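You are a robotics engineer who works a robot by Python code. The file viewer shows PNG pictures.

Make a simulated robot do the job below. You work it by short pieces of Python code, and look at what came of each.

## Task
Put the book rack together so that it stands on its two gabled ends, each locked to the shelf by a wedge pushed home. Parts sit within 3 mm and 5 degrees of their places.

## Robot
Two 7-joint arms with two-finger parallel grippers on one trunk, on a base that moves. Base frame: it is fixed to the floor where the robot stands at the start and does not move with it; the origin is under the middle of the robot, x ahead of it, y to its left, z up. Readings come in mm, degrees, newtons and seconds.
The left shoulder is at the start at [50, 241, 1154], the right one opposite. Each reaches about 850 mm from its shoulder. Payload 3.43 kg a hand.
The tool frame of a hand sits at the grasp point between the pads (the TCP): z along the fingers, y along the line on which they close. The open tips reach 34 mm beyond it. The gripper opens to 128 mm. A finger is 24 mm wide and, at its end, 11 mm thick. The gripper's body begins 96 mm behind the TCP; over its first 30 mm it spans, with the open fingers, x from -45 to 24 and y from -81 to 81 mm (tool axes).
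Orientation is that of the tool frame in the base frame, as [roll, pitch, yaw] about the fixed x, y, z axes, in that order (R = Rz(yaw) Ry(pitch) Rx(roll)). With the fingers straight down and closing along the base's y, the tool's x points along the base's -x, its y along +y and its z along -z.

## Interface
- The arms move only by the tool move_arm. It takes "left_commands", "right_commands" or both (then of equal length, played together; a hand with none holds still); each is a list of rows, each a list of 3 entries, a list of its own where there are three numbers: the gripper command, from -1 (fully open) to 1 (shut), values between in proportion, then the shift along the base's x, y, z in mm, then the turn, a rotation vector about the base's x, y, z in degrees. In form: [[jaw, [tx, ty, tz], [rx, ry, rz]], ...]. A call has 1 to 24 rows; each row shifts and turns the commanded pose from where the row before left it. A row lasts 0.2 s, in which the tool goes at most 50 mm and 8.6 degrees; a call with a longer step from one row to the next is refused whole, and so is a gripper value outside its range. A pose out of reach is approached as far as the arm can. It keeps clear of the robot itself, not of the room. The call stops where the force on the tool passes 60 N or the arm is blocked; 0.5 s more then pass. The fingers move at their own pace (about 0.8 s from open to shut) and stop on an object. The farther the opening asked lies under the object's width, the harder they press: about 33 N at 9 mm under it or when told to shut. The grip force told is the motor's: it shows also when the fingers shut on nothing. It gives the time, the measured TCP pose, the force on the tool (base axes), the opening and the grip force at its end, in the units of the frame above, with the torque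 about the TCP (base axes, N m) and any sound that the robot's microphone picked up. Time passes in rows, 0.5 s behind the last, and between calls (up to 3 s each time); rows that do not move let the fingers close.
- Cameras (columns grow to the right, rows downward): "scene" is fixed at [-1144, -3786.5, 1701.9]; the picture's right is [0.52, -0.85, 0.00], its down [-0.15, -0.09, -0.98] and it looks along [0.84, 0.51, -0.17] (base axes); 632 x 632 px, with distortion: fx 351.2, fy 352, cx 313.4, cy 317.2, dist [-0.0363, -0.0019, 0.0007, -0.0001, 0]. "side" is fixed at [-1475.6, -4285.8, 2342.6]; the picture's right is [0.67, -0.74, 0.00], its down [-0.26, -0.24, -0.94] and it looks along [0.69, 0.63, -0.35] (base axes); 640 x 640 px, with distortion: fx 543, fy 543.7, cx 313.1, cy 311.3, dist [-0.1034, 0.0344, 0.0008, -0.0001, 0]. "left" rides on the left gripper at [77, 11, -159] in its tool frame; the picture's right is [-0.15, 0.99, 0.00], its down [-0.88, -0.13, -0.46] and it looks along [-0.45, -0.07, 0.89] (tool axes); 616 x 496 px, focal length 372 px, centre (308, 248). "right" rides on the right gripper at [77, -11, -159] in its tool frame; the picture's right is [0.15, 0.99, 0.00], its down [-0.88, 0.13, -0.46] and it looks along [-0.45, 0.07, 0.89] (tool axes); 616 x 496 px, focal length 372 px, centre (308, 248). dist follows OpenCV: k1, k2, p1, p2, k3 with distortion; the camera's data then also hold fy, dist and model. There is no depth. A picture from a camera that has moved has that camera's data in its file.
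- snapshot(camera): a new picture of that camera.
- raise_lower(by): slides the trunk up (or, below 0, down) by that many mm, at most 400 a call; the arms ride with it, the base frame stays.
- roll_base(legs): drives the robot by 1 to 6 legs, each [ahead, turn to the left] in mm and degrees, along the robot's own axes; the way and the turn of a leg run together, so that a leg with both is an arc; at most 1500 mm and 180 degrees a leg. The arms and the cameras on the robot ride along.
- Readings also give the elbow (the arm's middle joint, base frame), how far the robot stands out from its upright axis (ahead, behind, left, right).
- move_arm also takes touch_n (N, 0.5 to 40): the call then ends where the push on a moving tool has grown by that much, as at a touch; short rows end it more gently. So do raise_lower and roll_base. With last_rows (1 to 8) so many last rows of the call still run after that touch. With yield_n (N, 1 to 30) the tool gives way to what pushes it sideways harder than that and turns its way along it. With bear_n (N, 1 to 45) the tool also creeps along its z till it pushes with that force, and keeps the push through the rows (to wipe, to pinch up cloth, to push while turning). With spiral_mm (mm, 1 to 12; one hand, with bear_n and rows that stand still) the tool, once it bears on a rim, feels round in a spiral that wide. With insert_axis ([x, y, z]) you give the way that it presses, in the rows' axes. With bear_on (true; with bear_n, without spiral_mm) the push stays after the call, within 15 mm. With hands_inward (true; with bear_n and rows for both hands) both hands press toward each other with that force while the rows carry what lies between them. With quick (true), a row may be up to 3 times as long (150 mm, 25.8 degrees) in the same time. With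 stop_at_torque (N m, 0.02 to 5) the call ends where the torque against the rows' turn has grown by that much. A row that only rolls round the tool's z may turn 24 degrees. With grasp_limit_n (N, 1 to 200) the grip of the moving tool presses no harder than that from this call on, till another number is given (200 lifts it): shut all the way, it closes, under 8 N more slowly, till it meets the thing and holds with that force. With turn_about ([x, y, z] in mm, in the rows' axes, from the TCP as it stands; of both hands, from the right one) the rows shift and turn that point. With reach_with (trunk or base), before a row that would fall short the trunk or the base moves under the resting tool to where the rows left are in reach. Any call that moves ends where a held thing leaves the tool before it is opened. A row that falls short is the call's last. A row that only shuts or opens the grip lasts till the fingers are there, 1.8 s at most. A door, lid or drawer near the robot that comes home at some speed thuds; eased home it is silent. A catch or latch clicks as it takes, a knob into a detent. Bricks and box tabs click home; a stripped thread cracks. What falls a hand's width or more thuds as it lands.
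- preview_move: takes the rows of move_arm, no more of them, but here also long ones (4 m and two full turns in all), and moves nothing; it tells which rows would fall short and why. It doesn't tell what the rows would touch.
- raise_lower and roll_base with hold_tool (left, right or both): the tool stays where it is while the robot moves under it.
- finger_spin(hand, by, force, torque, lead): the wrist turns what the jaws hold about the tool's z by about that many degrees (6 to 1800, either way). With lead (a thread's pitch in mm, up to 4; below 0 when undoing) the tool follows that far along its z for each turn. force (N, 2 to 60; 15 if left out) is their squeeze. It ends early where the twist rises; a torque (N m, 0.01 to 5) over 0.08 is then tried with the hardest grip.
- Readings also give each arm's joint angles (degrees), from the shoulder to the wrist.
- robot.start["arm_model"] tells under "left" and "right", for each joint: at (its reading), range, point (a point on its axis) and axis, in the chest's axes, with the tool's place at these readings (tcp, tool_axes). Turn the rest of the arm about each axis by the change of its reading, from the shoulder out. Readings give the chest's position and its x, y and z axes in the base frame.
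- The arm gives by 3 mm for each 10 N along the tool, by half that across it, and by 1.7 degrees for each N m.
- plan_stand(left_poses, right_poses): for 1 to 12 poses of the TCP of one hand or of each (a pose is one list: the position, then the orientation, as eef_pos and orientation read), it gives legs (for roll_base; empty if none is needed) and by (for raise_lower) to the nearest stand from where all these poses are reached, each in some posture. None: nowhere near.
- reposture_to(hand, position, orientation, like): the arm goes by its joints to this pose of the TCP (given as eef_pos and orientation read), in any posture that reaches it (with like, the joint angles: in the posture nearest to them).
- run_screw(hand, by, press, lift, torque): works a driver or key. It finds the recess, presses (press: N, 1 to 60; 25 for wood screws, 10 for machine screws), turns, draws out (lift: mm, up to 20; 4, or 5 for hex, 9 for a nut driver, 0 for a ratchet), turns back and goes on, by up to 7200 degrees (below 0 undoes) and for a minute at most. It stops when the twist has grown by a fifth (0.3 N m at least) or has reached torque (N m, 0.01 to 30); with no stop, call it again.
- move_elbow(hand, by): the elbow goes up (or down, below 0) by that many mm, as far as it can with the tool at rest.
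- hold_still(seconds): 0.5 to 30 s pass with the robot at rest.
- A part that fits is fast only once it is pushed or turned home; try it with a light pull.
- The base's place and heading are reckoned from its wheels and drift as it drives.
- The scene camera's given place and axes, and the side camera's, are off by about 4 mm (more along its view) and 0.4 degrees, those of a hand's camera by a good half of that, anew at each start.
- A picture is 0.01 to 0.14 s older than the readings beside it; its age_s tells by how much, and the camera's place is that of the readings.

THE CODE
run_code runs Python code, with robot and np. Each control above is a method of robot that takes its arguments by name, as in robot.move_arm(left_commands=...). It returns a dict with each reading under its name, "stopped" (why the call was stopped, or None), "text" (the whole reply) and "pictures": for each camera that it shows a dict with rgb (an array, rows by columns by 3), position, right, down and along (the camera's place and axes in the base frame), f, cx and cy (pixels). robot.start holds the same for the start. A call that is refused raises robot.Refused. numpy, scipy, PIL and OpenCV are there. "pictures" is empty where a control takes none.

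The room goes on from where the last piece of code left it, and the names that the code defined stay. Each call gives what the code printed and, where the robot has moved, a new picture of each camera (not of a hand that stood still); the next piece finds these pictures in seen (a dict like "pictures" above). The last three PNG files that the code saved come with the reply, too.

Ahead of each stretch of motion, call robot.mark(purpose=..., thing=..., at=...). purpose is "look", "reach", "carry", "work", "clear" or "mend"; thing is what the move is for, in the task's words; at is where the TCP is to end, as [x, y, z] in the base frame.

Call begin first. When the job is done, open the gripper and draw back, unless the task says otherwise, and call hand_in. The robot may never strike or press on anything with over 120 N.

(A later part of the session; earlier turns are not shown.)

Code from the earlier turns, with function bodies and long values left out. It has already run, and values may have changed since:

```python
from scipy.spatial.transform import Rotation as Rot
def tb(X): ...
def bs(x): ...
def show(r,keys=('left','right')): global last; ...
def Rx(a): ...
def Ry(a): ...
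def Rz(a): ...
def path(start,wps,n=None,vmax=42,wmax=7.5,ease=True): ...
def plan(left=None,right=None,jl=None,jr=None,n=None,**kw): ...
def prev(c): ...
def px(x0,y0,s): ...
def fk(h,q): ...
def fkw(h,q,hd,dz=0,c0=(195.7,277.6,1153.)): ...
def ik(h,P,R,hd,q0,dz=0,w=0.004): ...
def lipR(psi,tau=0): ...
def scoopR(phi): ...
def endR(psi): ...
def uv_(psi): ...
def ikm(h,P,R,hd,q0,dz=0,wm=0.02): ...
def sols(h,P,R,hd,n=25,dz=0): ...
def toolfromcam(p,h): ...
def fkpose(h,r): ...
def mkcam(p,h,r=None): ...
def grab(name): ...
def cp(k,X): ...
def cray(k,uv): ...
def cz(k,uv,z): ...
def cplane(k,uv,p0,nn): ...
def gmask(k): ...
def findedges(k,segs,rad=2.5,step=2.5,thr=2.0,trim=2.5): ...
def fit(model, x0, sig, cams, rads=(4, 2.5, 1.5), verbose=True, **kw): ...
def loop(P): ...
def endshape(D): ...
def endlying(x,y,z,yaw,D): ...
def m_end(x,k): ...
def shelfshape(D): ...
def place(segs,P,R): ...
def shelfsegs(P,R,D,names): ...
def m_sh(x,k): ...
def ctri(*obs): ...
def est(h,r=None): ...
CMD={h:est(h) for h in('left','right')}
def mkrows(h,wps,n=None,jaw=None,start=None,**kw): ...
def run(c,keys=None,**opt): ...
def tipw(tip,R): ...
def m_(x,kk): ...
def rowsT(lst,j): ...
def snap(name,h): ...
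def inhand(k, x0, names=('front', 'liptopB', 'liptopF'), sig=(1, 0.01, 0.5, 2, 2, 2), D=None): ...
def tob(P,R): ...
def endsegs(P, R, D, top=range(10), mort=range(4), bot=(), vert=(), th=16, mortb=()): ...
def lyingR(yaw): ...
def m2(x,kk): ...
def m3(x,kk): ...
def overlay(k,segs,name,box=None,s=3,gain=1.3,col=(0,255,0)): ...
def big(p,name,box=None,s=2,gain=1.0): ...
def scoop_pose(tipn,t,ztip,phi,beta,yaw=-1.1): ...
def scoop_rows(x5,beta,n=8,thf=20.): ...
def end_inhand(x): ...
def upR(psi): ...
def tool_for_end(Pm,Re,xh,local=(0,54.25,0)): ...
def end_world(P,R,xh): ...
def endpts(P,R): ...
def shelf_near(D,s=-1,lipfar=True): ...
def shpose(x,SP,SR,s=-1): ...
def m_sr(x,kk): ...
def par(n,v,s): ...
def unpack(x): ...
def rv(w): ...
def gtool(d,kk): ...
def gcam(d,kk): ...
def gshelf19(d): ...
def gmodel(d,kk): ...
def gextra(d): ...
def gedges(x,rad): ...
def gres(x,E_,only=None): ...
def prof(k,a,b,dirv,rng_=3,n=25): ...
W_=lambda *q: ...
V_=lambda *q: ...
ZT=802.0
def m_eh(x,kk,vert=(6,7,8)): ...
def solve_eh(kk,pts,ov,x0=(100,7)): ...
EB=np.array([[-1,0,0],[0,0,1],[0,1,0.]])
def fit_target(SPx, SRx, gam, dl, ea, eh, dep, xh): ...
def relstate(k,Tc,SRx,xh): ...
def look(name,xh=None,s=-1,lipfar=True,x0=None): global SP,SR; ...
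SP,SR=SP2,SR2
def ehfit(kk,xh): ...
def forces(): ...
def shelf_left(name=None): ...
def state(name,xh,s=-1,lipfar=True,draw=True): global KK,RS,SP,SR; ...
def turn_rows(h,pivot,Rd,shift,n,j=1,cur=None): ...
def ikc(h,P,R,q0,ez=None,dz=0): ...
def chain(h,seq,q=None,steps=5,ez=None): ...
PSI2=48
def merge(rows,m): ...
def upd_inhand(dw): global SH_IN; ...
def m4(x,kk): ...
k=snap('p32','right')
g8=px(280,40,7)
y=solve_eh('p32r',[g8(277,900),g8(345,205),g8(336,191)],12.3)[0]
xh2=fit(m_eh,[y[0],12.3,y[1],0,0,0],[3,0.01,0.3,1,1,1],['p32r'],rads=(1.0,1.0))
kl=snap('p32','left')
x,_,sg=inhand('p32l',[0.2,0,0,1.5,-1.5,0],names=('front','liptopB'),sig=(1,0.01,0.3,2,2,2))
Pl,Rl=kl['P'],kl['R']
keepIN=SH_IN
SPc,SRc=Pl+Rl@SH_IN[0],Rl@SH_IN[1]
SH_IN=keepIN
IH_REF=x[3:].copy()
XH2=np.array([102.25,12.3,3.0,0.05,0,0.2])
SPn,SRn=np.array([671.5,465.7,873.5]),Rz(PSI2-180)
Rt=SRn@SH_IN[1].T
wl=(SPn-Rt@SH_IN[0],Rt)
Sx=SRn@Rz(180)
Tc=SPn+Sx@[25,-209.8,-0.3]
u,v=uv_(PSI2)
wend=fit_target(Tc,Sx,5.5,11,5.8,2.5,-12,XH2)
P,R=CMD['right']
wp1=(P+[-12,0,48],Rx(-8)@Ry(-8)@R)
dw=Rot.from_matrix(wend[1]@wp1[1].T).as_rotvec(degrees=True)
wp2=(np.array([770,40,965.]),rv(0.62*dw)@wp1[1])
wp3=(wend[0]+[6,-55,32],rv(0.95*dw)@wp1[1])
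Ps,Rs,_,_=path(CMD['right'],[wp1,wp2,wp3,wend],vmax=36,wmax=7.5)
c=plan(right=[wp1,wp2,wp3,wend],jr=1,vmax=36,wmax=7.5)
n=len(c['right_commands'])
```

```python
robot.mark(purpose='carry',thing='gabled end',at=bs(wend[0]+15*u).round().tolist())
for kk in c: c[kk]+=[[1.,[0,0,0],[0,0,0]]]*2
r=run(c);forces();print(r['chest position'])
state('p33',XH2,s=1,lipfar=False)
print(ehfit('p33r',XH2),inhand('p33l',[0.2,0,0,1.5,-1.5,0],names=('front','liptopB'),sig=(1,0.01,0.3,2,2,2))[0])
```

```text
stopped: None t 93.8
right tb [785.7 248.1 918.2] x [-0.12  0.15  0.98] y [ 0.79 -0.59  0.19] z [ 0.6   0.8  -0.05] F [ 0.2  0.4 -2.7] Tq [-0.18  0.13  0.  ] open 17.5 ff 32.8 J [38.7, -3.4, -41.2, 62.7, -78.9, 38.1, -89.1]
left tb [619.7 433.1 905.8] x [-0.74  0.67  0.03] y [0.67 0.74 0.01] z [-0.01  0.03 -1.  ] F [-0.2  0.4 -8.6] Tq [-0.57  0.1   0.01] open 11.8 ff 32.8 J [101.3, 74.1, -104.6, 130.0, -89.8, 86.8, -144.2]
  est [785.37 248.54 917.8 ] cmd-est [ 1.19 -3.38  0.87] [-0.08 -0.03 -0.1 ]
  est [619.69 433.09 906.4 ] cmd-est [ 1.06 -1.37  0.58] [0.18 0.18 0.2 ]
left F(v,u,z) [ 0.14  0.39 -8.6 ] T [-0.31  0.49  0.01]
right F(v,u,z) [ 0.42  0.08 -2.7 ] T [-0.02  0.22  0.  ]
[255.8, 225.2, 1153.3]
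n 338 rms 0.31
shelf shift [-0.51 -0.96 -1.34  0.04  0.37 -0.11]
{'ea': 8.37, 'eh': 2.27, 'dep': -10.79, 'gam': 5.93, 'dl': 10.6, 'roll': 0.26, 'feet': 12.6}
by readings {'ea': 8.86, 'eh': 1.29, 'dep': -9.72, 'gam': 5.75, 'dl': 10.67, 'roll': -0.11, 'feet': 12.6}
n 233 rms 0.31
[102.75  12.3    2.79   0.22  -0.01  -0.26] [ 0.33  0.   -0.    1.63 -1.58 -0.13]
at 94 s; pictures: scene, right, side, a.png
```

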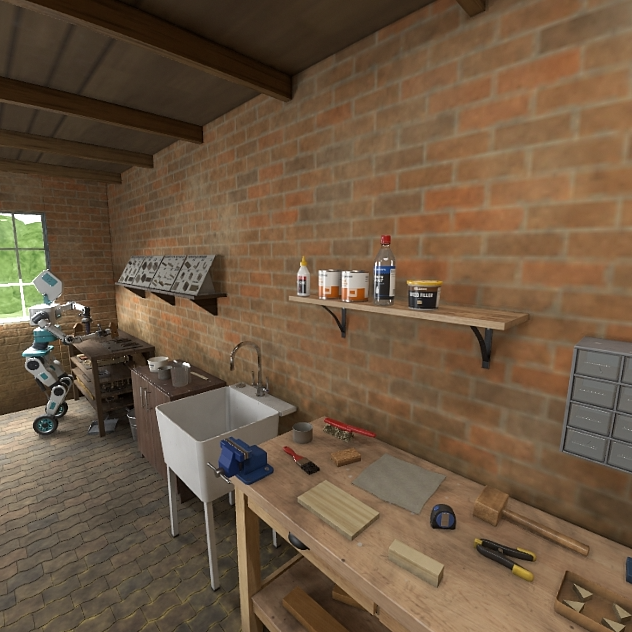

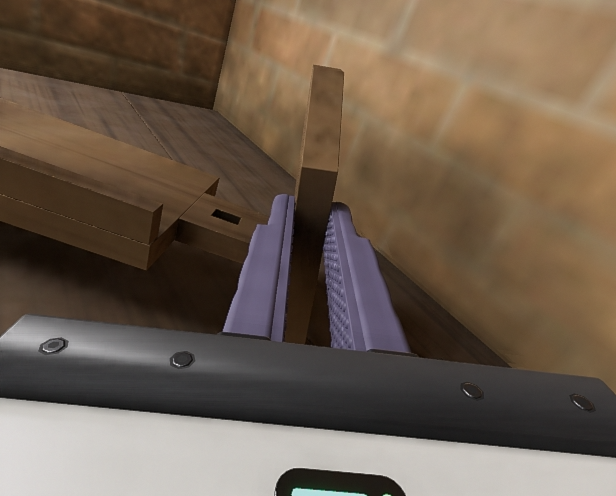

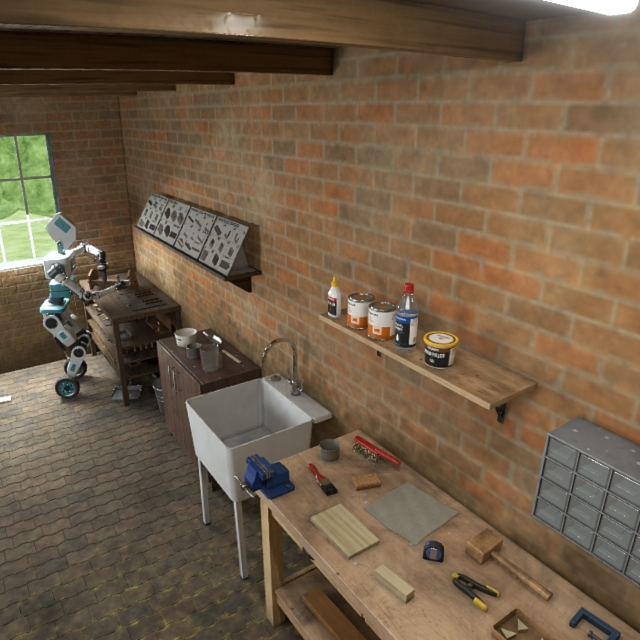

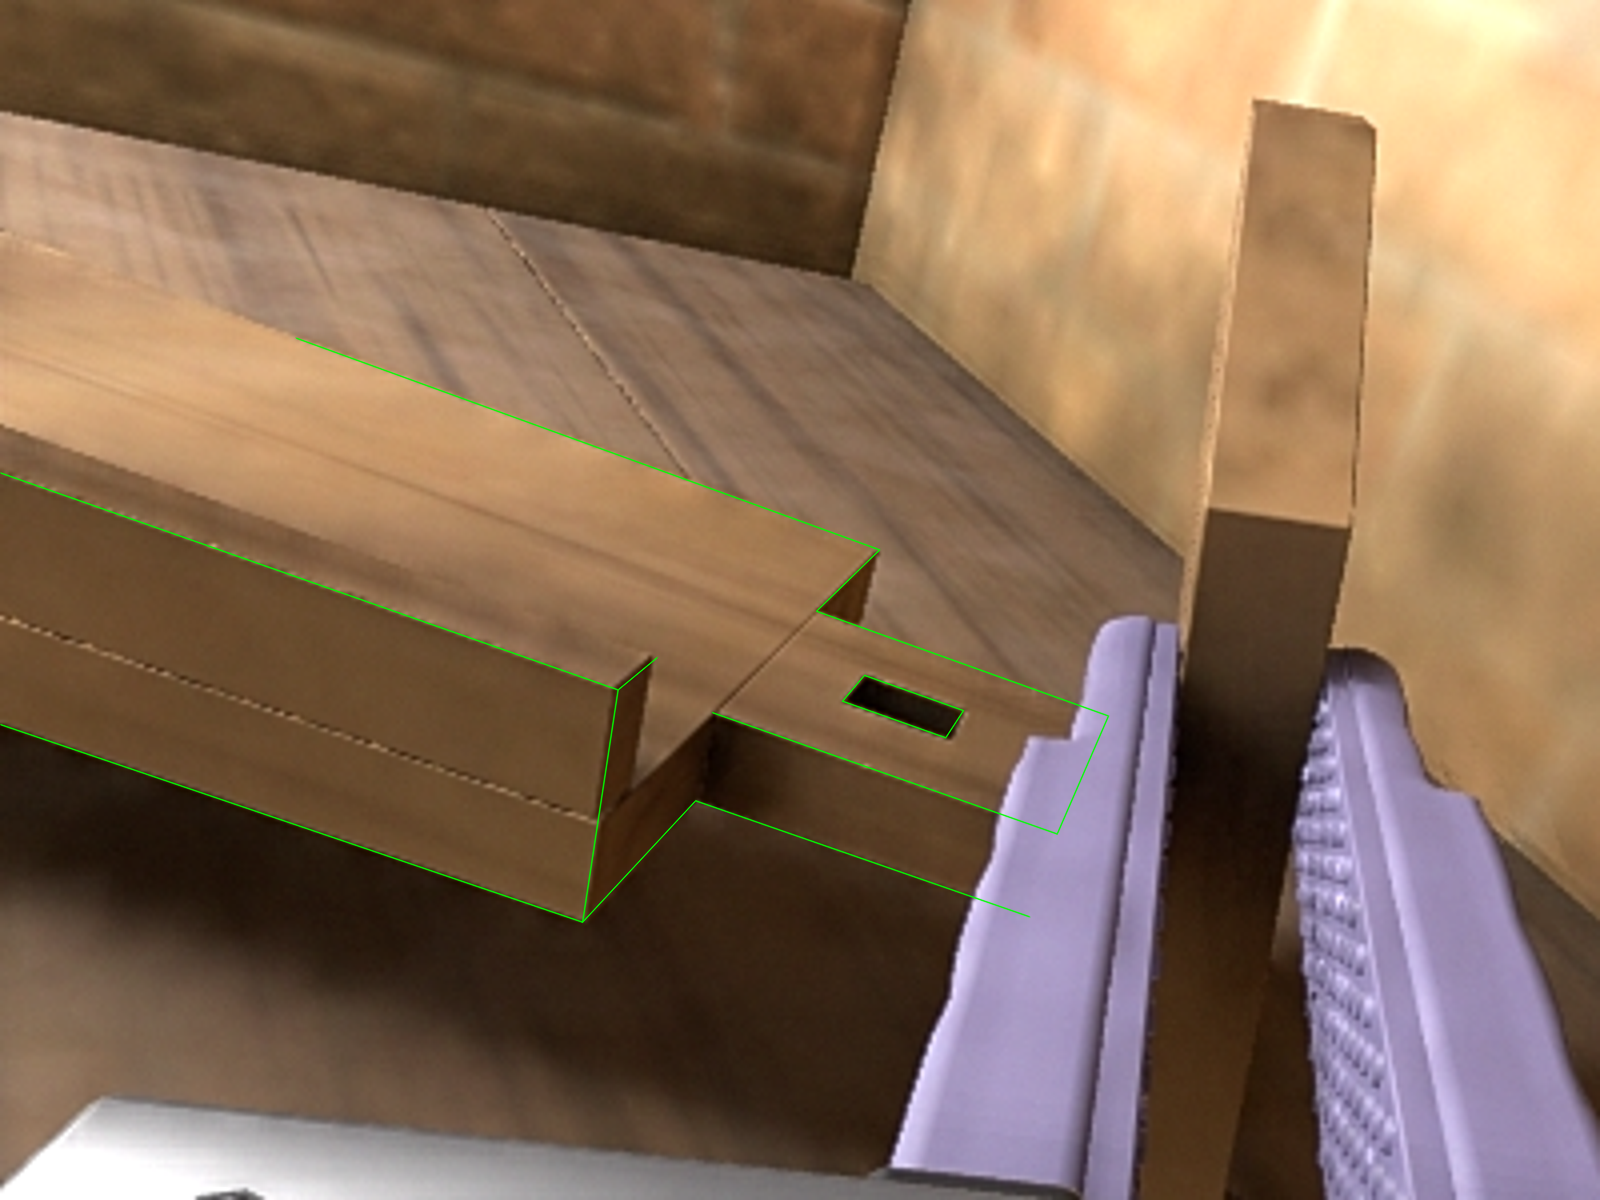

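```python
XH2=np.array([102.7,12.3,2.85,0.15,0,-0.1])
robot.mark(purpose='work',thing='gabled end',at=bs(wend[0]+15*u).round().tolist())
Pe,Re=end_world(KK['P'],KK['R'],XH2)
rows=rowsT([Re@[1.3,0.4,4],Re@[1.3,0.4,4],Re@[0,0,2]]+[Re@[0,0,1.2]]*7+[[0,0,0]]*2,1)
r=run({'right_commands':rows},keys=('left','right'),touch_n=2.5);forces()
state('p34',XH2,s=1,lipfar=False,draw=False)
```

```text
stopped: None t 96.4
left tb [621.8 432.6 907.5] x [-0.75  0.67  0.03] y [0.67 0.75 0.01] z [-0.02  0.03 -1.  ] F [-2.7  1.1 -8.7] Tq [-0.57  0.05  0.01] open 11.6 ff 32.5 J [101.3, 74.0, -104.5, 129.5, -89.3, 86.9, -144.5]
right tb [771.  254.5 915. ] x [-0.12  0.16  0.98] y [ 0.78 -0.59  0.19] z [ 0.61  0.79 -0.05] F [ 1.8 -0.9 -4. ] Tq [-0.28  0.12 -0.22] open 17.5 ff 33.1 J [36.3, -1.5, -43.2, 68.1, -81.3, 35.5, -85.6]
  est [770.49 254.84 915.22] cmd-est [-0.09 -0.88  0.74] [0.09 0.02 0.33]
left F(v,u,z) [-1.02  2.76 -8.7 ] T [-0.34  0.45  0.01]
right F(v,u,z) [ 0.5  -1.92 -4.  ] T [-0.1   0.28 -0.22]
n 315 rms 0.2
shelf shift [-0.68 -1.43 -0.45  0.38  0.43  0.17]
{'ea': 2.83, 'eh': 1.58, 'dep': 4.77, 'gam': 4.79, 'dl': 10.7, 'roll': 0.28, 'feet': 9.5}
by readings {'ea': 3.67, 'eh': 1.81, 'dep': 6.24, 'gam': 4.88, 'dl': 11.11, 'roll': -0.13, 'feet': 9.5}
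at 96 s; pictures: scene, right, side
```

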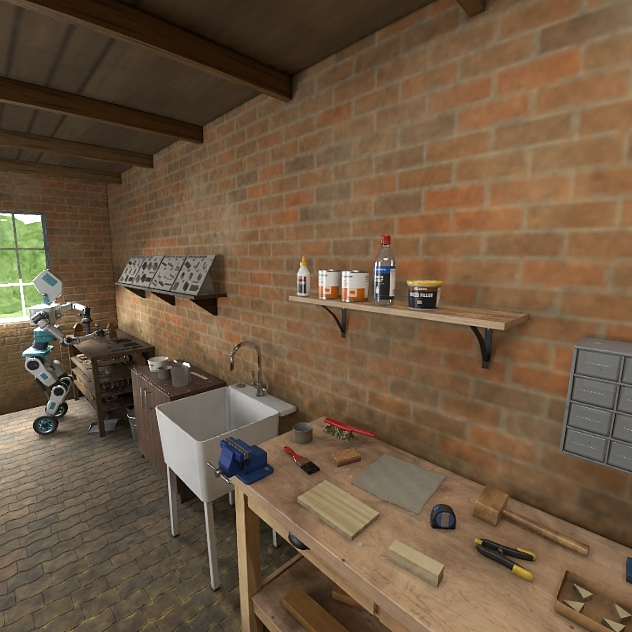

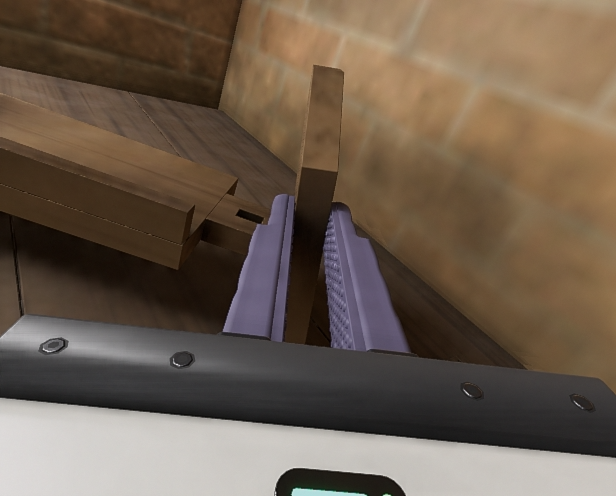

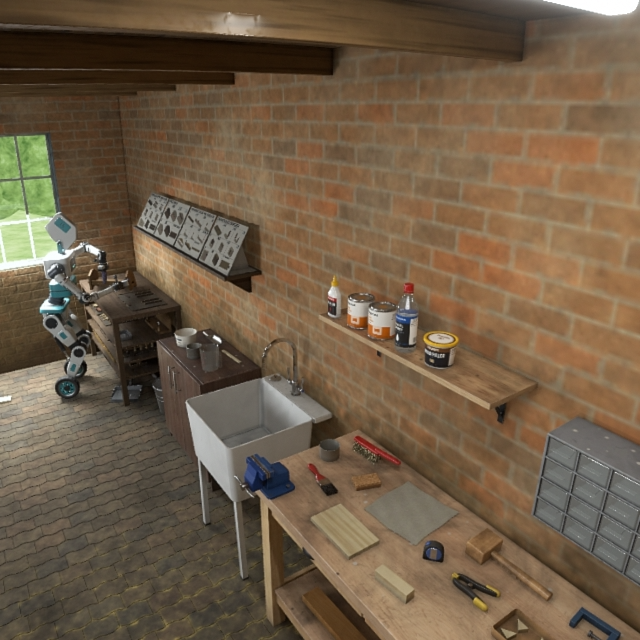

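```python
Pe,Re=end_world(KK['P'],KK['R'],XH2)
dr=Re@[2.6,-4.2,-1.7]
r=run({'right_commands':rowsT([dr/4]*4+[[0,0,0]]*2,1)},keys=('left','right'));forces();state('p35',XH2,s=1,lipfar=False,draw=False)
```

```text
stopped: None t 97.7
left tb [620.6 432.1 906.3] x [-0.74  0.67  0.04] y [0.67 0.74 0.  ] z [-0.03  0.03 -1.  ] F [-1.1 -0.9 -9.9] Tq [-0.51  0.34 -0.19] open 11.7 ff 32.8 J [101.2, 73.7, -104.6, 129.2, -89.0, 87.0, -144.9]
right tb [769.9 251.9 912.2] x [-0.12  0.15  0.98] y [ 0.79 -0.58  0.19] z [ 0.6   0.8  -0.04] F [ 0.8  0.6 -0.9] Tq [-0.08  0.08 -0.01] open 17.5 ff 33.1 J [36.0, -1.7, -42.4, 67.3, -79.9, 36.6, -87.5]
  est [769.5  252.67 912.82] cmd-est [ 1.3  -2.28 -0.65] [-0.4   0.06 -0.17]
left F(v,u,z) [-1.41  0.24 -9.9 ] T [-0.09  0.61 -0.19]
right F(v,u,z) [ 0.97 -0.18 -0.9 ] T [ 0.01  0.12 -0.01]
n 312 rms 0.21
shelf shift [-0.87 -1.12  0.2   0.46  0.41  0.21]
{'ea': 2.81, 'eh': 1.69, 'dep': 4.7, 'gam': 5.46, 'dl': 10.85, 'roll': -0.3, 'feet': 7.4}
by readings {'ea': 3.87, 'eh': 2.51, 'dep': 5.73, 'gam': 5.6, 'dl': 11.35, 'roll': -0.66, 'feet': 7.4}
at 98 s; pictures: scene, right, side
```

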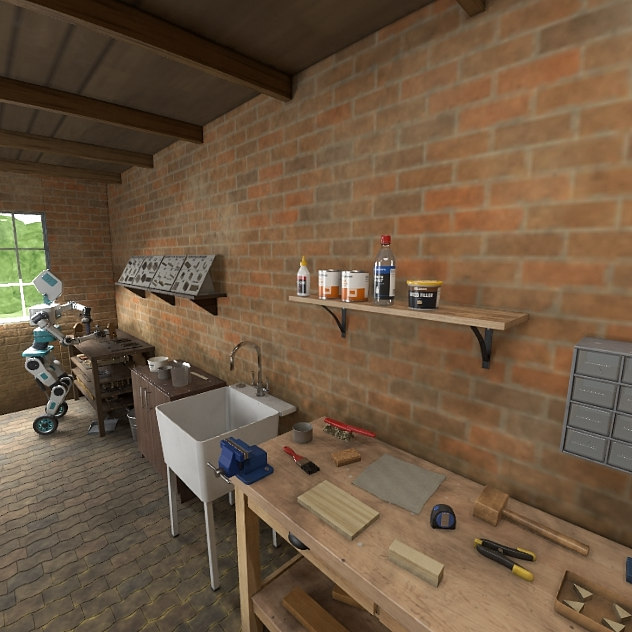

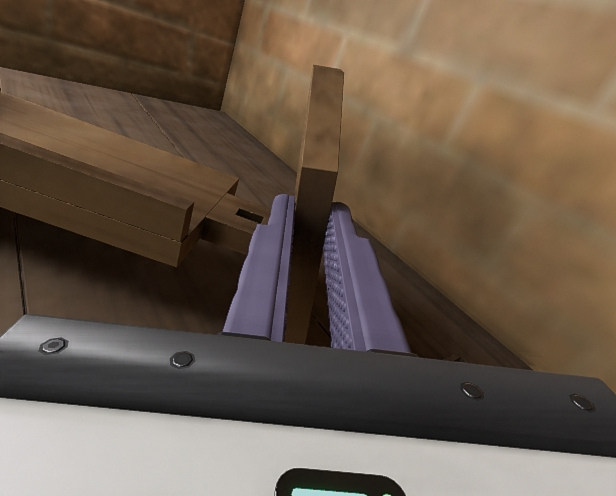

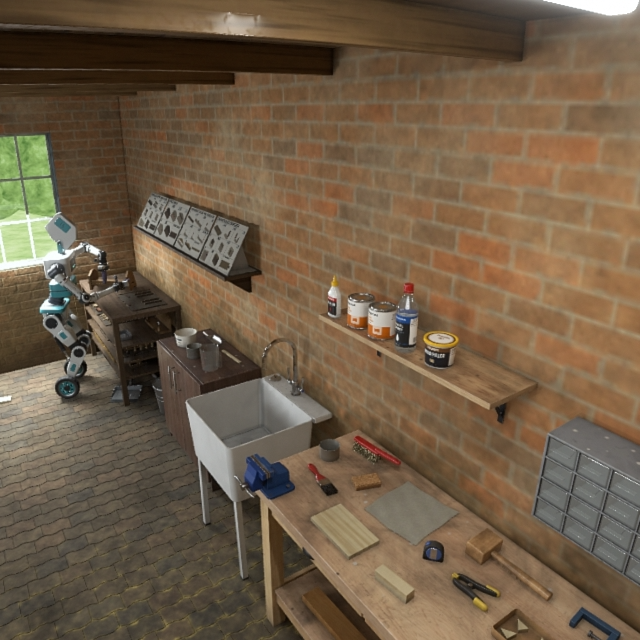

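```python
Sx=SR@Rz(180);Pe,Re=end_world(KK['P'],KK['R'],XH2);Mc=Pe+Re@[-25.25,63.5,0]
Rt=Sx@Rz(2.0)@Rx(-1.5)@EB
rows=turn_rows('right',Mc,Rt@Re.T,Sx@[-0.5,1.0,-0.3],6,cur=(KK['P'],KK['R']))+rowsT([[0,0,0]]*2,1)
r=run({'right_commands':rows},keys=('left','right'),touch_n=5);forces();state('p36',XH2,s=1,lipfar=False,draw=False)
```

```text
stopped: None t 99.5
left tb [620.5 432.4 906.4] x [-0.74  0.67  0.04] y [0.67 0.74 0.  ] z [-0.03  0.03 -1.  ] F [ -1.5  -1.  -10.8] Tq [-0.44  0.54 -0.25] open 11.8 ff 33.6 J [101.2, 73.6, -104.6, 129.1, -88.9, 87.2, -144.8]
right tb [769.1 254.  912.1] x [0.01 0.06 1.  ] y [ 0.76 -0.65  0.03] z [ 0.65  0.76 -0.05] F [ 0.4  1.  -1.7] Tq [ 0.02  0.   -0.06] open 17.5 ff 33.2 J [35.1, -0.2, -45.2, 71.0, -83.4, 31.0, -73.1]
  est [768.48 254.3  912.2 ] cmd-est [ 0.67 -3.24 -0.44] [-0.21  0.09  0.06]
left F(v,u,z) [ -1.74   0.47 -10.8 ] T [ 0.11  0.69 -0.25]
right F(v,u,z) [ 1.   0.4 -1.7] T [ 0.02 -0.01 -0.06]
n 298 rms 0.24
shelf shift [-1.07 -1.27  0.36  0.42  0.32  0.16]
{'ea': 2.82, 'eh': 0.91, 'dep': 5.7, 'gam': 1.95, 'dl': 1.81, 'roll': 0.13, 'feet': 5.7}
by readings {'ea': 3.98, 'eh': 1.69, 'dep': 7.02, 'gam': 2.1, 'dl': 2.24, 'roll': -0.18, 'feet': 5.7}
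at 100 s; pictures: scene, right, side
```

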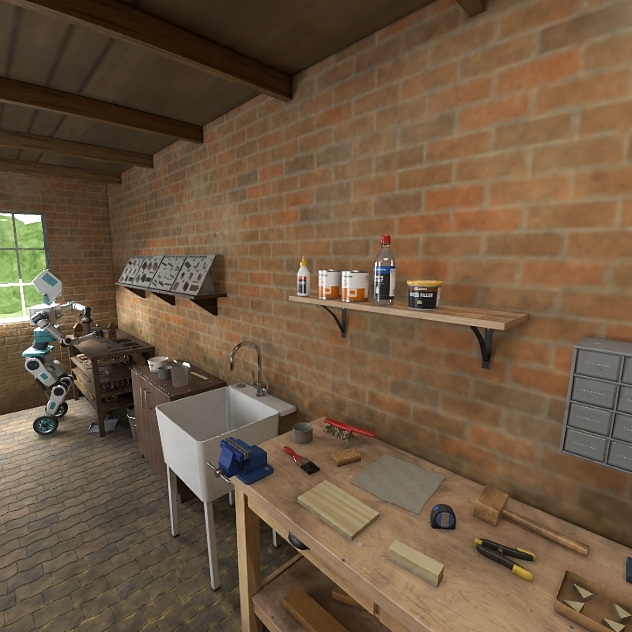

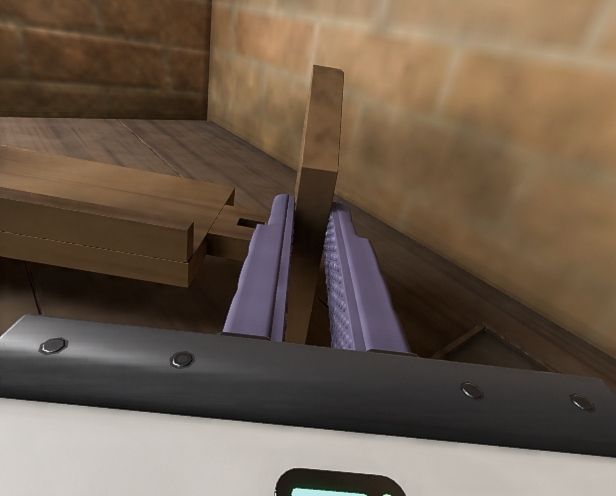

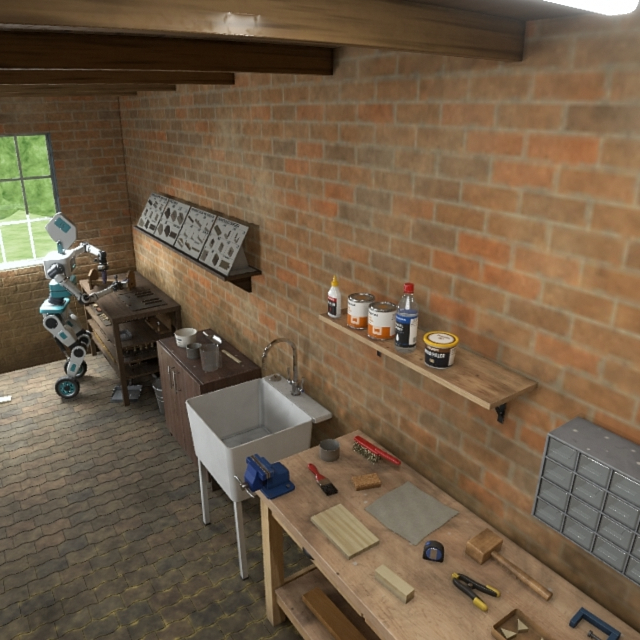

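```python
Su=Rz(47.8)
Pe,Re=end_world(KK['P'],KK['R'],XH2);Mc=Pe+Re@[-25.25,54,0]
rr=turn_rows('right',Mc,Su@EB@Re.T,Su@[2.0,0,2.3],3,cur=(KK['P'],KK['R']))+rowsT([[0,0,0]]*9,1)
rl=rowsT([Su@[0,-1,0],Su@[0,-1.5,0],Su@[0,-2.5,0]]+[Su@[0,-5,0]]*7+[[0,0,0]]*2,1)
r=run({'left_commands':rl,'right_commands':rr},touch_n=8);forces();state('p37',XH2,s=1,lipfar=False)
```

```text
stopped: None t 102.1
left tb [649.9 405.3 906. ] x [-0.74  0.67  0.04] y [0.67 0.74 0.01] z [-0.02  0.03 -1.  ] F [-2.  -0.8 -8.5] Tq [-0.58  0.35 -0.07] open 11.8 ff 33.2 J [99.8, 66.8, -103.3, 122.0, -88.2, 86.2, -144.9]
right tb [767.8 255.  912.6] x [0.03 0.04 1.  ] y [ 0.74 -0.67  0.  ] z [ 0.67  0.74 -0.05] F [ 0.9 -0.5 -2.5] Tq [-0.16 -0.04 -0.14] open 17.5 ff 32.8 J [34.3, 0.1, -46.0, 73.0, -86.6, 28.4, -68.3]
  est [649.74 404.96 906.93] cmd-est [ 0.64 -0.1   0.05] [ 0.04 -0.39  0.02]
  est [767.76 254.56 913.6 ] cmd-est [ 0.48 -0.62 -0.16] [ 0.02  0.12 -0.14]
left F(v,u,z) [-1.9   0.94 -8.5 ] T [-0.12  0.67 -0.07]
right F(v,u,z) [ 0.26 -1.03 -2.5 ] T [-0.13  0.09 -0.14]
n 209 rms 0.24
shelf shift [-0.58 -0.   -0.2   0.37  0.35  0.2 ]
{'ea': 2.5, 'eh': 1.11, 'dep': 45.11, 'gam': -0.24, 'dl': 0.1, 'roll': 0.19, 'feet': 7.2}
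by readings {'ea': 3.14, 'eh': 1.26, 'dep': 45.25, 'gam': -0.04, 'dl': 0.47, 'roll': -0.15, 'feet': 7.2}
at 102 s; pictures: scene, right, left, side, a.png
```

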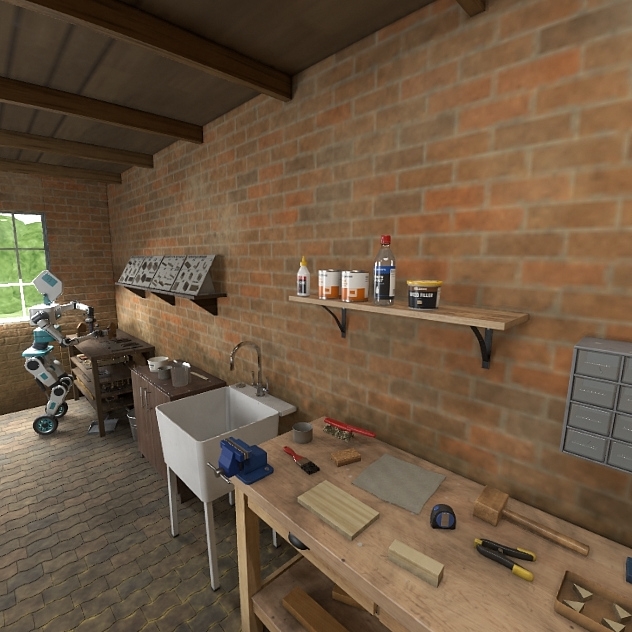

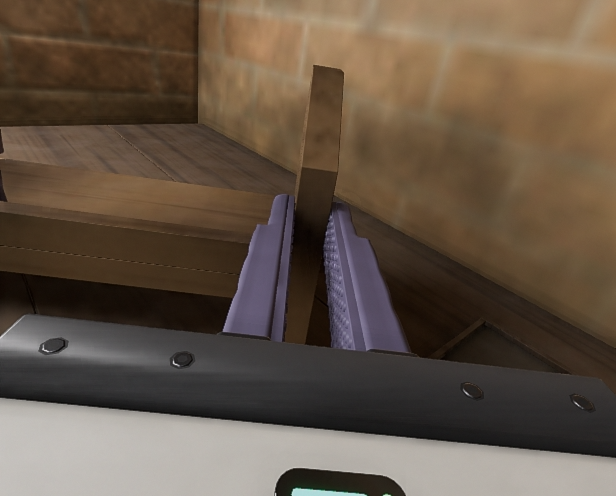

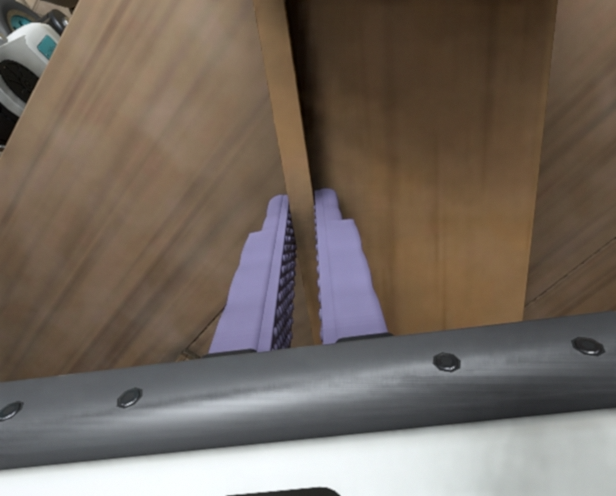

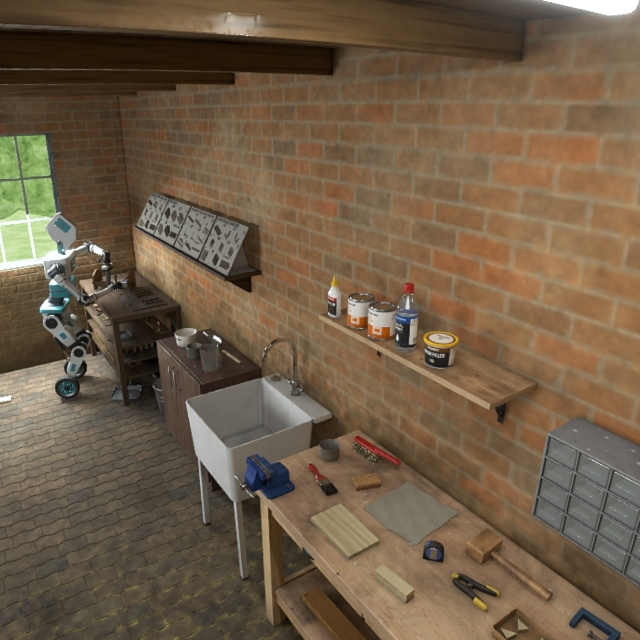

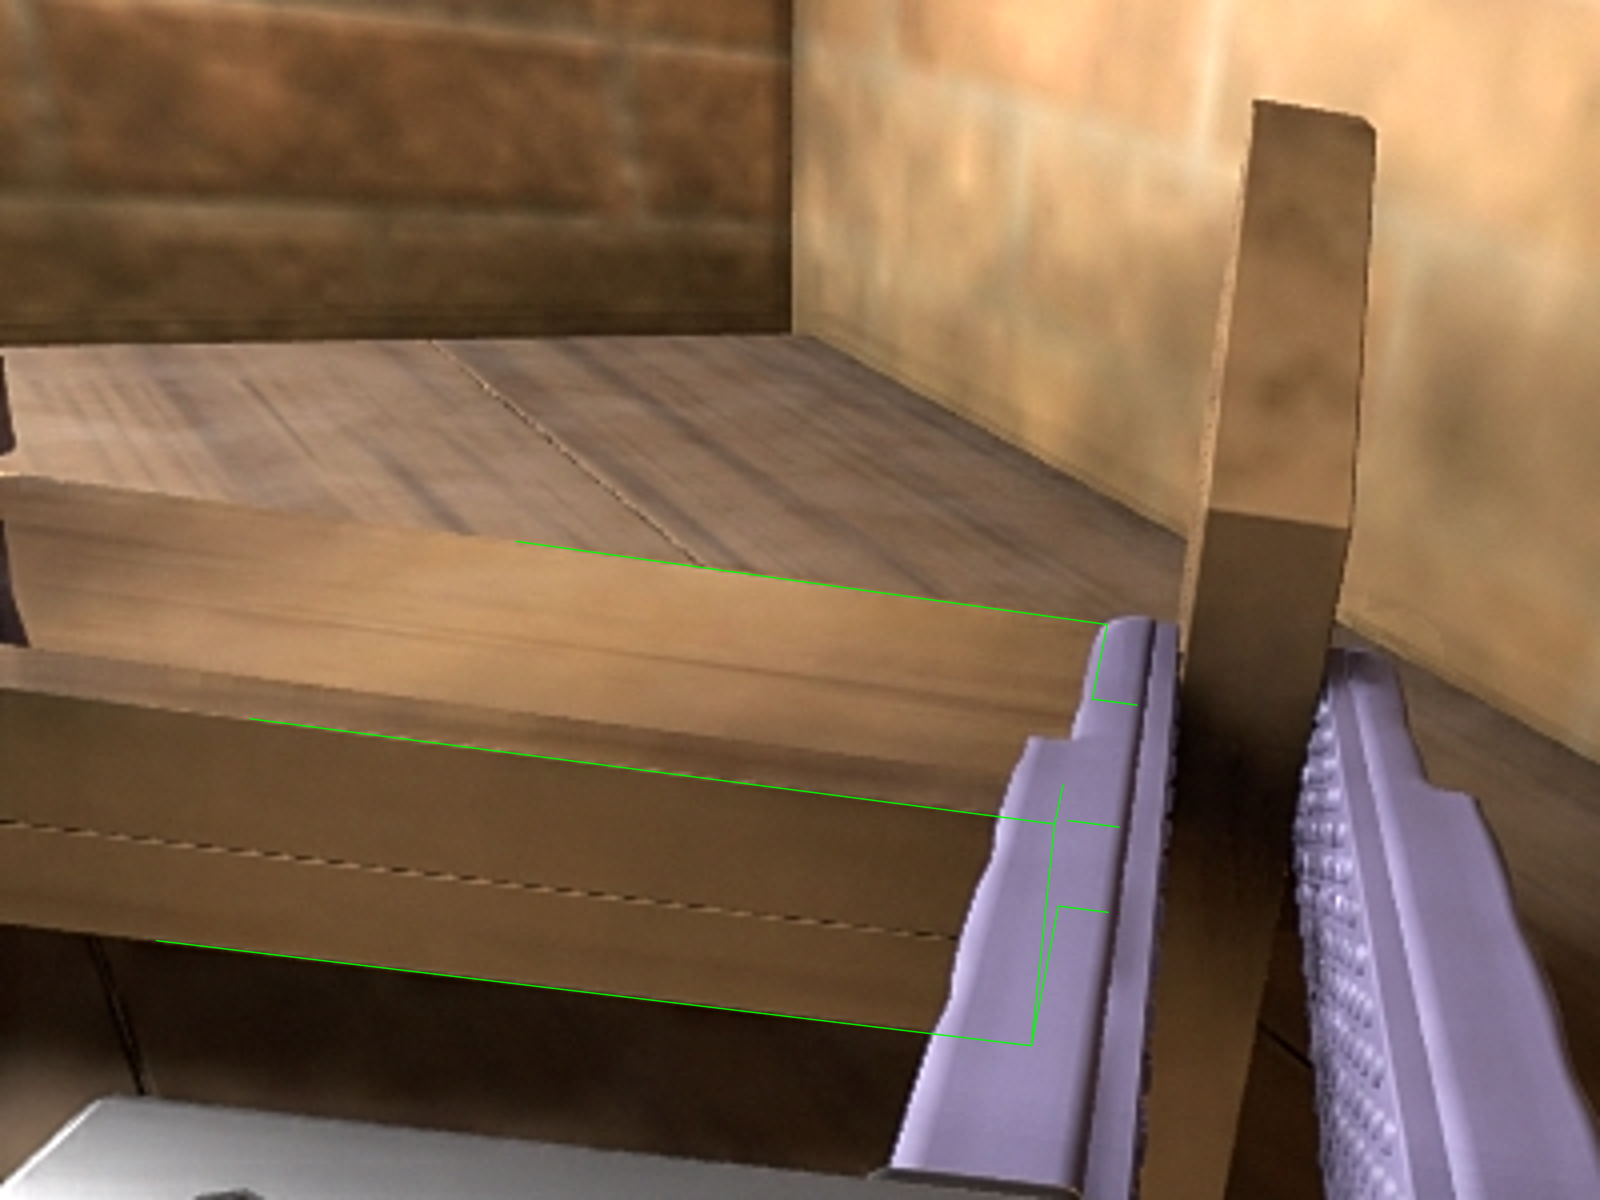

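```python
rl=rowsT([Su@[-0.4,-4,0],Su@[-0.4,-4,0],Su@[0,-3.5,0]]+[Su@[0,-2,0]]*8,1)
r=run({'left_commands':rl},keys=('left','right'),touch_n=6);forces();state('p38',XH2,s=1,lipfar=False)
print(SP,Rot.from_matrix(SR).as_euler('xyz',degrees=True),'feet first end',[(SP+SR@[a,-159,-63.8])[2]-ZT for a in(-75,75)])
```

```text
stopped: stopped in row 9 (left hand): the force on the tool changed by as much as was asked; the commanded pose now lies on the row's line, as far along as the tool got t 104.5
left tb [662.3 392.1 905.7] x [-0.74  0.67  0.04] y [0.67 0.74 0.01] z [-0.03  0.03 -1.  ] F [ -1.3   0.1 -10.9] Tq [-0.5   0.36  0.  ] open 11.7 ff 32.9 J [98.9, 63.2, -102.6, 118.0, -87.7, 86.1, -145.4]
right tb [769.6 252.5 913.2] x [0.03 0.04 1.  ] y [ 0.74 -0.67  0.01] z [ 0.67  0.74 -0.05] F [ 0.2 -0.1 -1.3] Tq [-0.15  0.06  0.  ] open 17.5 ff 33.2 J [34.3, 0.0, -45.5, 72.6, -85.9, 28.7, -69.6]
  est [662.71 391.49 906.41] cmd-est [0. 0. 0.] [0. 0. 0.]
["stopped in row 9 (left hand): the force on the tool changed by as much as was asked; the commanded pose now lies on the row's line, as far along as the tool got"]
left F(v,u,z) [ -0.76   1.01 -10.9 ] T [-0.06  0.61  0.  ]
right F(v,u,z) [ 0.05 -0.28 -1.3 ] T [-0.06  0.15  0.  ]
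n 178 rms 0.41
shelf shift [-1.4  -0.03  1.59  0.45  0.26  0.26]
{'ea': 3.25, 'eh': 1.86, 'dep': 60.48, 'gam': -0.26, 'dl': 0.56, 'roll': -0.1, 'feet': 8.2}
by readings {'ea': 4.76, 'eh': 3.79, 'dep': 60.65, 'gam': -0.01, 'dl': 1.01, 'roll': -0.36, 'feet': 8.2}
[713.42 425.17 872.78] [  -0.     -0.06 -131.97] feet first end [np.float64(6.902971775811011), np.float64(7.064127413208098)]
at 104 s; pictures: scene, right, left, side, a.png
```

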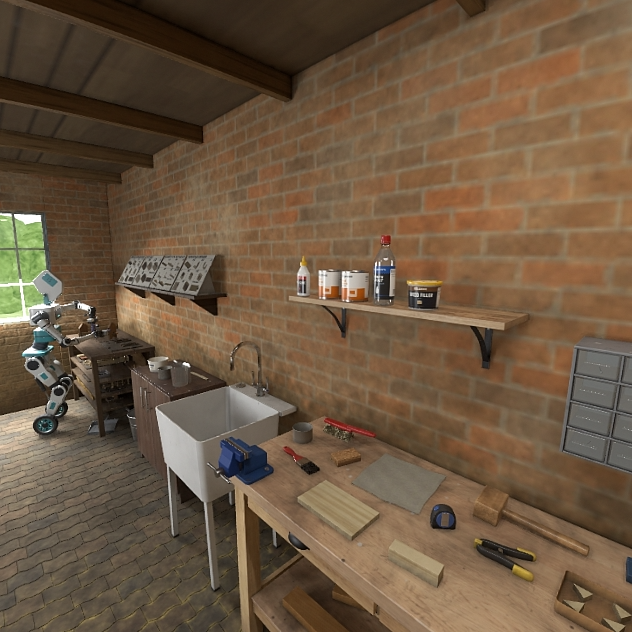

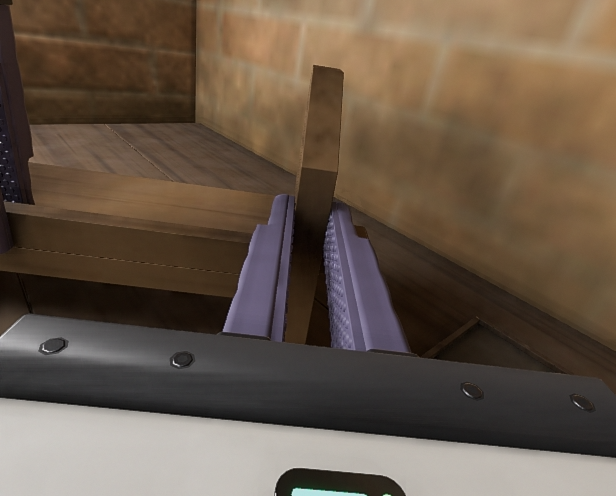

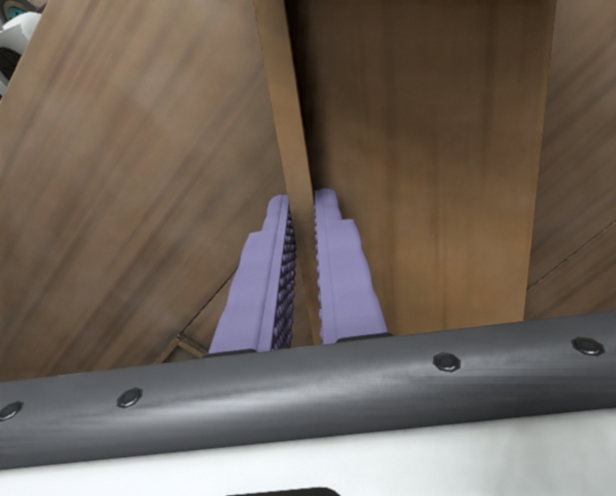

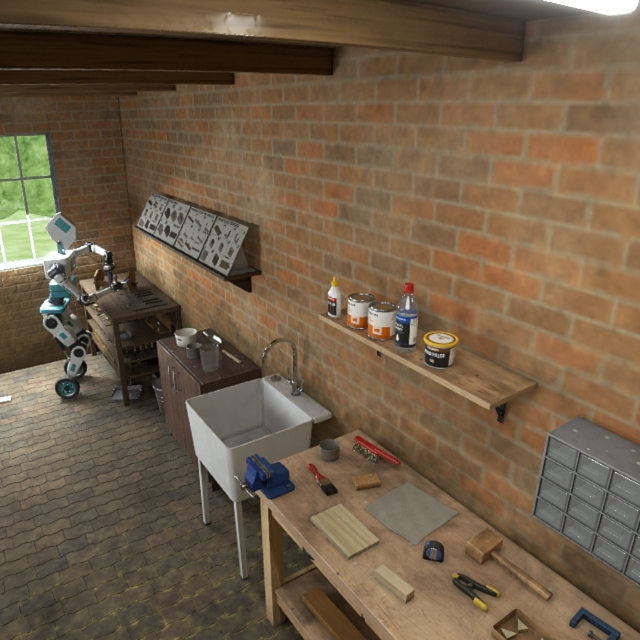

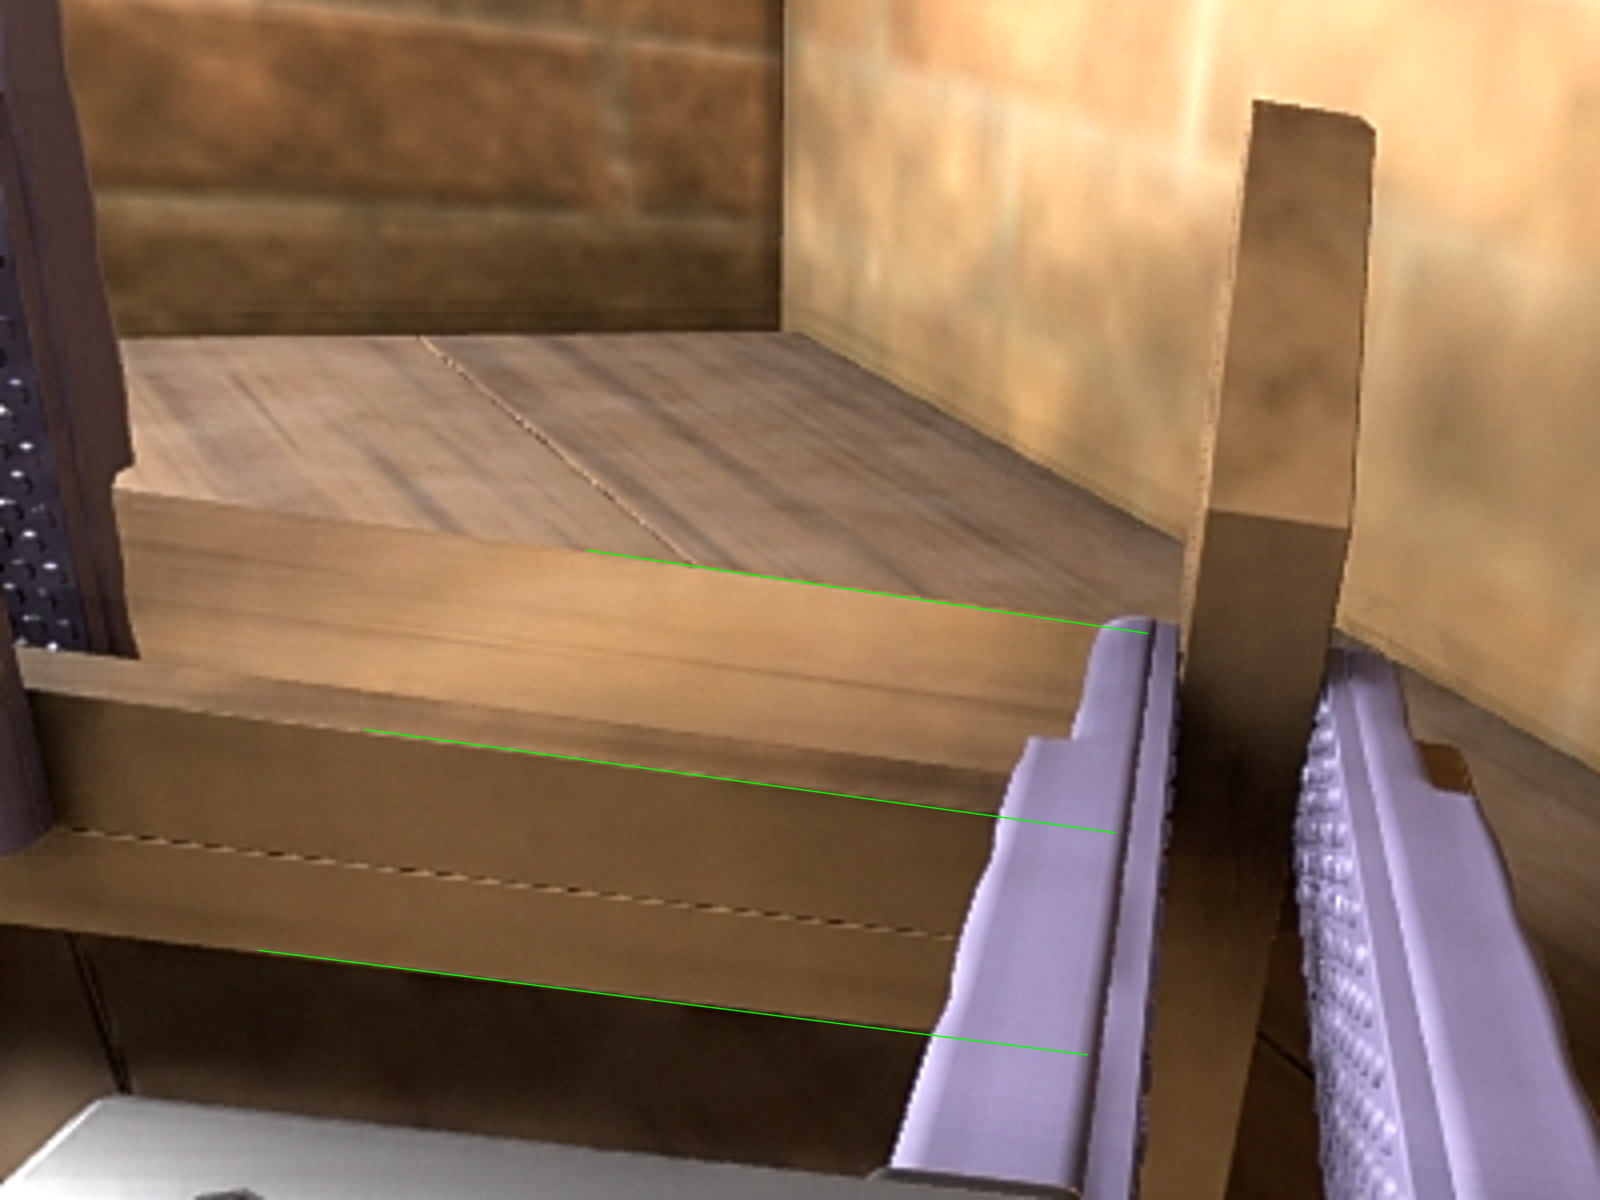

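```python
robot.mark(purpose='carry',thing='book rack',at=bs(CMD['left'][0]+[0,0,-8]).round().tolist())
rows=rowsT([[0,0,-2.5]]*2+[[0,0,-1.2]]*7,1)
r=run({'left_commands':rows,'right_commands':rows},touch_n=7);forces()
```

```text
stopped: stopped in row 9 (left hand): the force on the tool changed by as much as was asked; the commanded pose now lies on the row's line, as far along as the tool got t 106.9
left tb [663.  393.2 898.2] x [-0.74  0.67  0.04] y [0.67 0.74 0.02] z [-0.02  0.04 -1.  ] F [-0.9 -0.  -8.5] Tq [-0.62  0.25 -0.08] open 11.7 ff 32.4 J [98.0, 63.1, -103.0, 118.2, -89.2, 85.5, -145.0]
right tb [769.8 253.9 902.7] x [0.02 0.03 1.  ] y [ 0.74 -0.67  0.01] z [ 0.67  0.74 -0.04] F [ 0.1 -1.6  1.5] Tq [0.04 0.04 0.06] open 17.5 ff 32.9 J [33.0, -1.1, -44.1, 70.6, -83.4, 29.5, -74.5]
  est [663.21 392.6  899.01] cmd-est [0. 0. 0.] [0. 0. 0.]
  est [769.42 252.83 903.51] cmd-est [0. 0. 0.] [0. 0. 0.]
["stopped in row 9 (left hand): the force on the tool changed by as much as was asked; the commanded pose now lies on the row's line, as far along as the tool got"]
left F(v,u,z) [-0.63  0.67 -8.5 ] T [-0.23  0.63 -0.08]
right F(v,u,z) [-1.15 -1.15  1.5 ] T [ 0.06 -0.    0.06]
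at 107 s; pictures: scene, right, left, side
```

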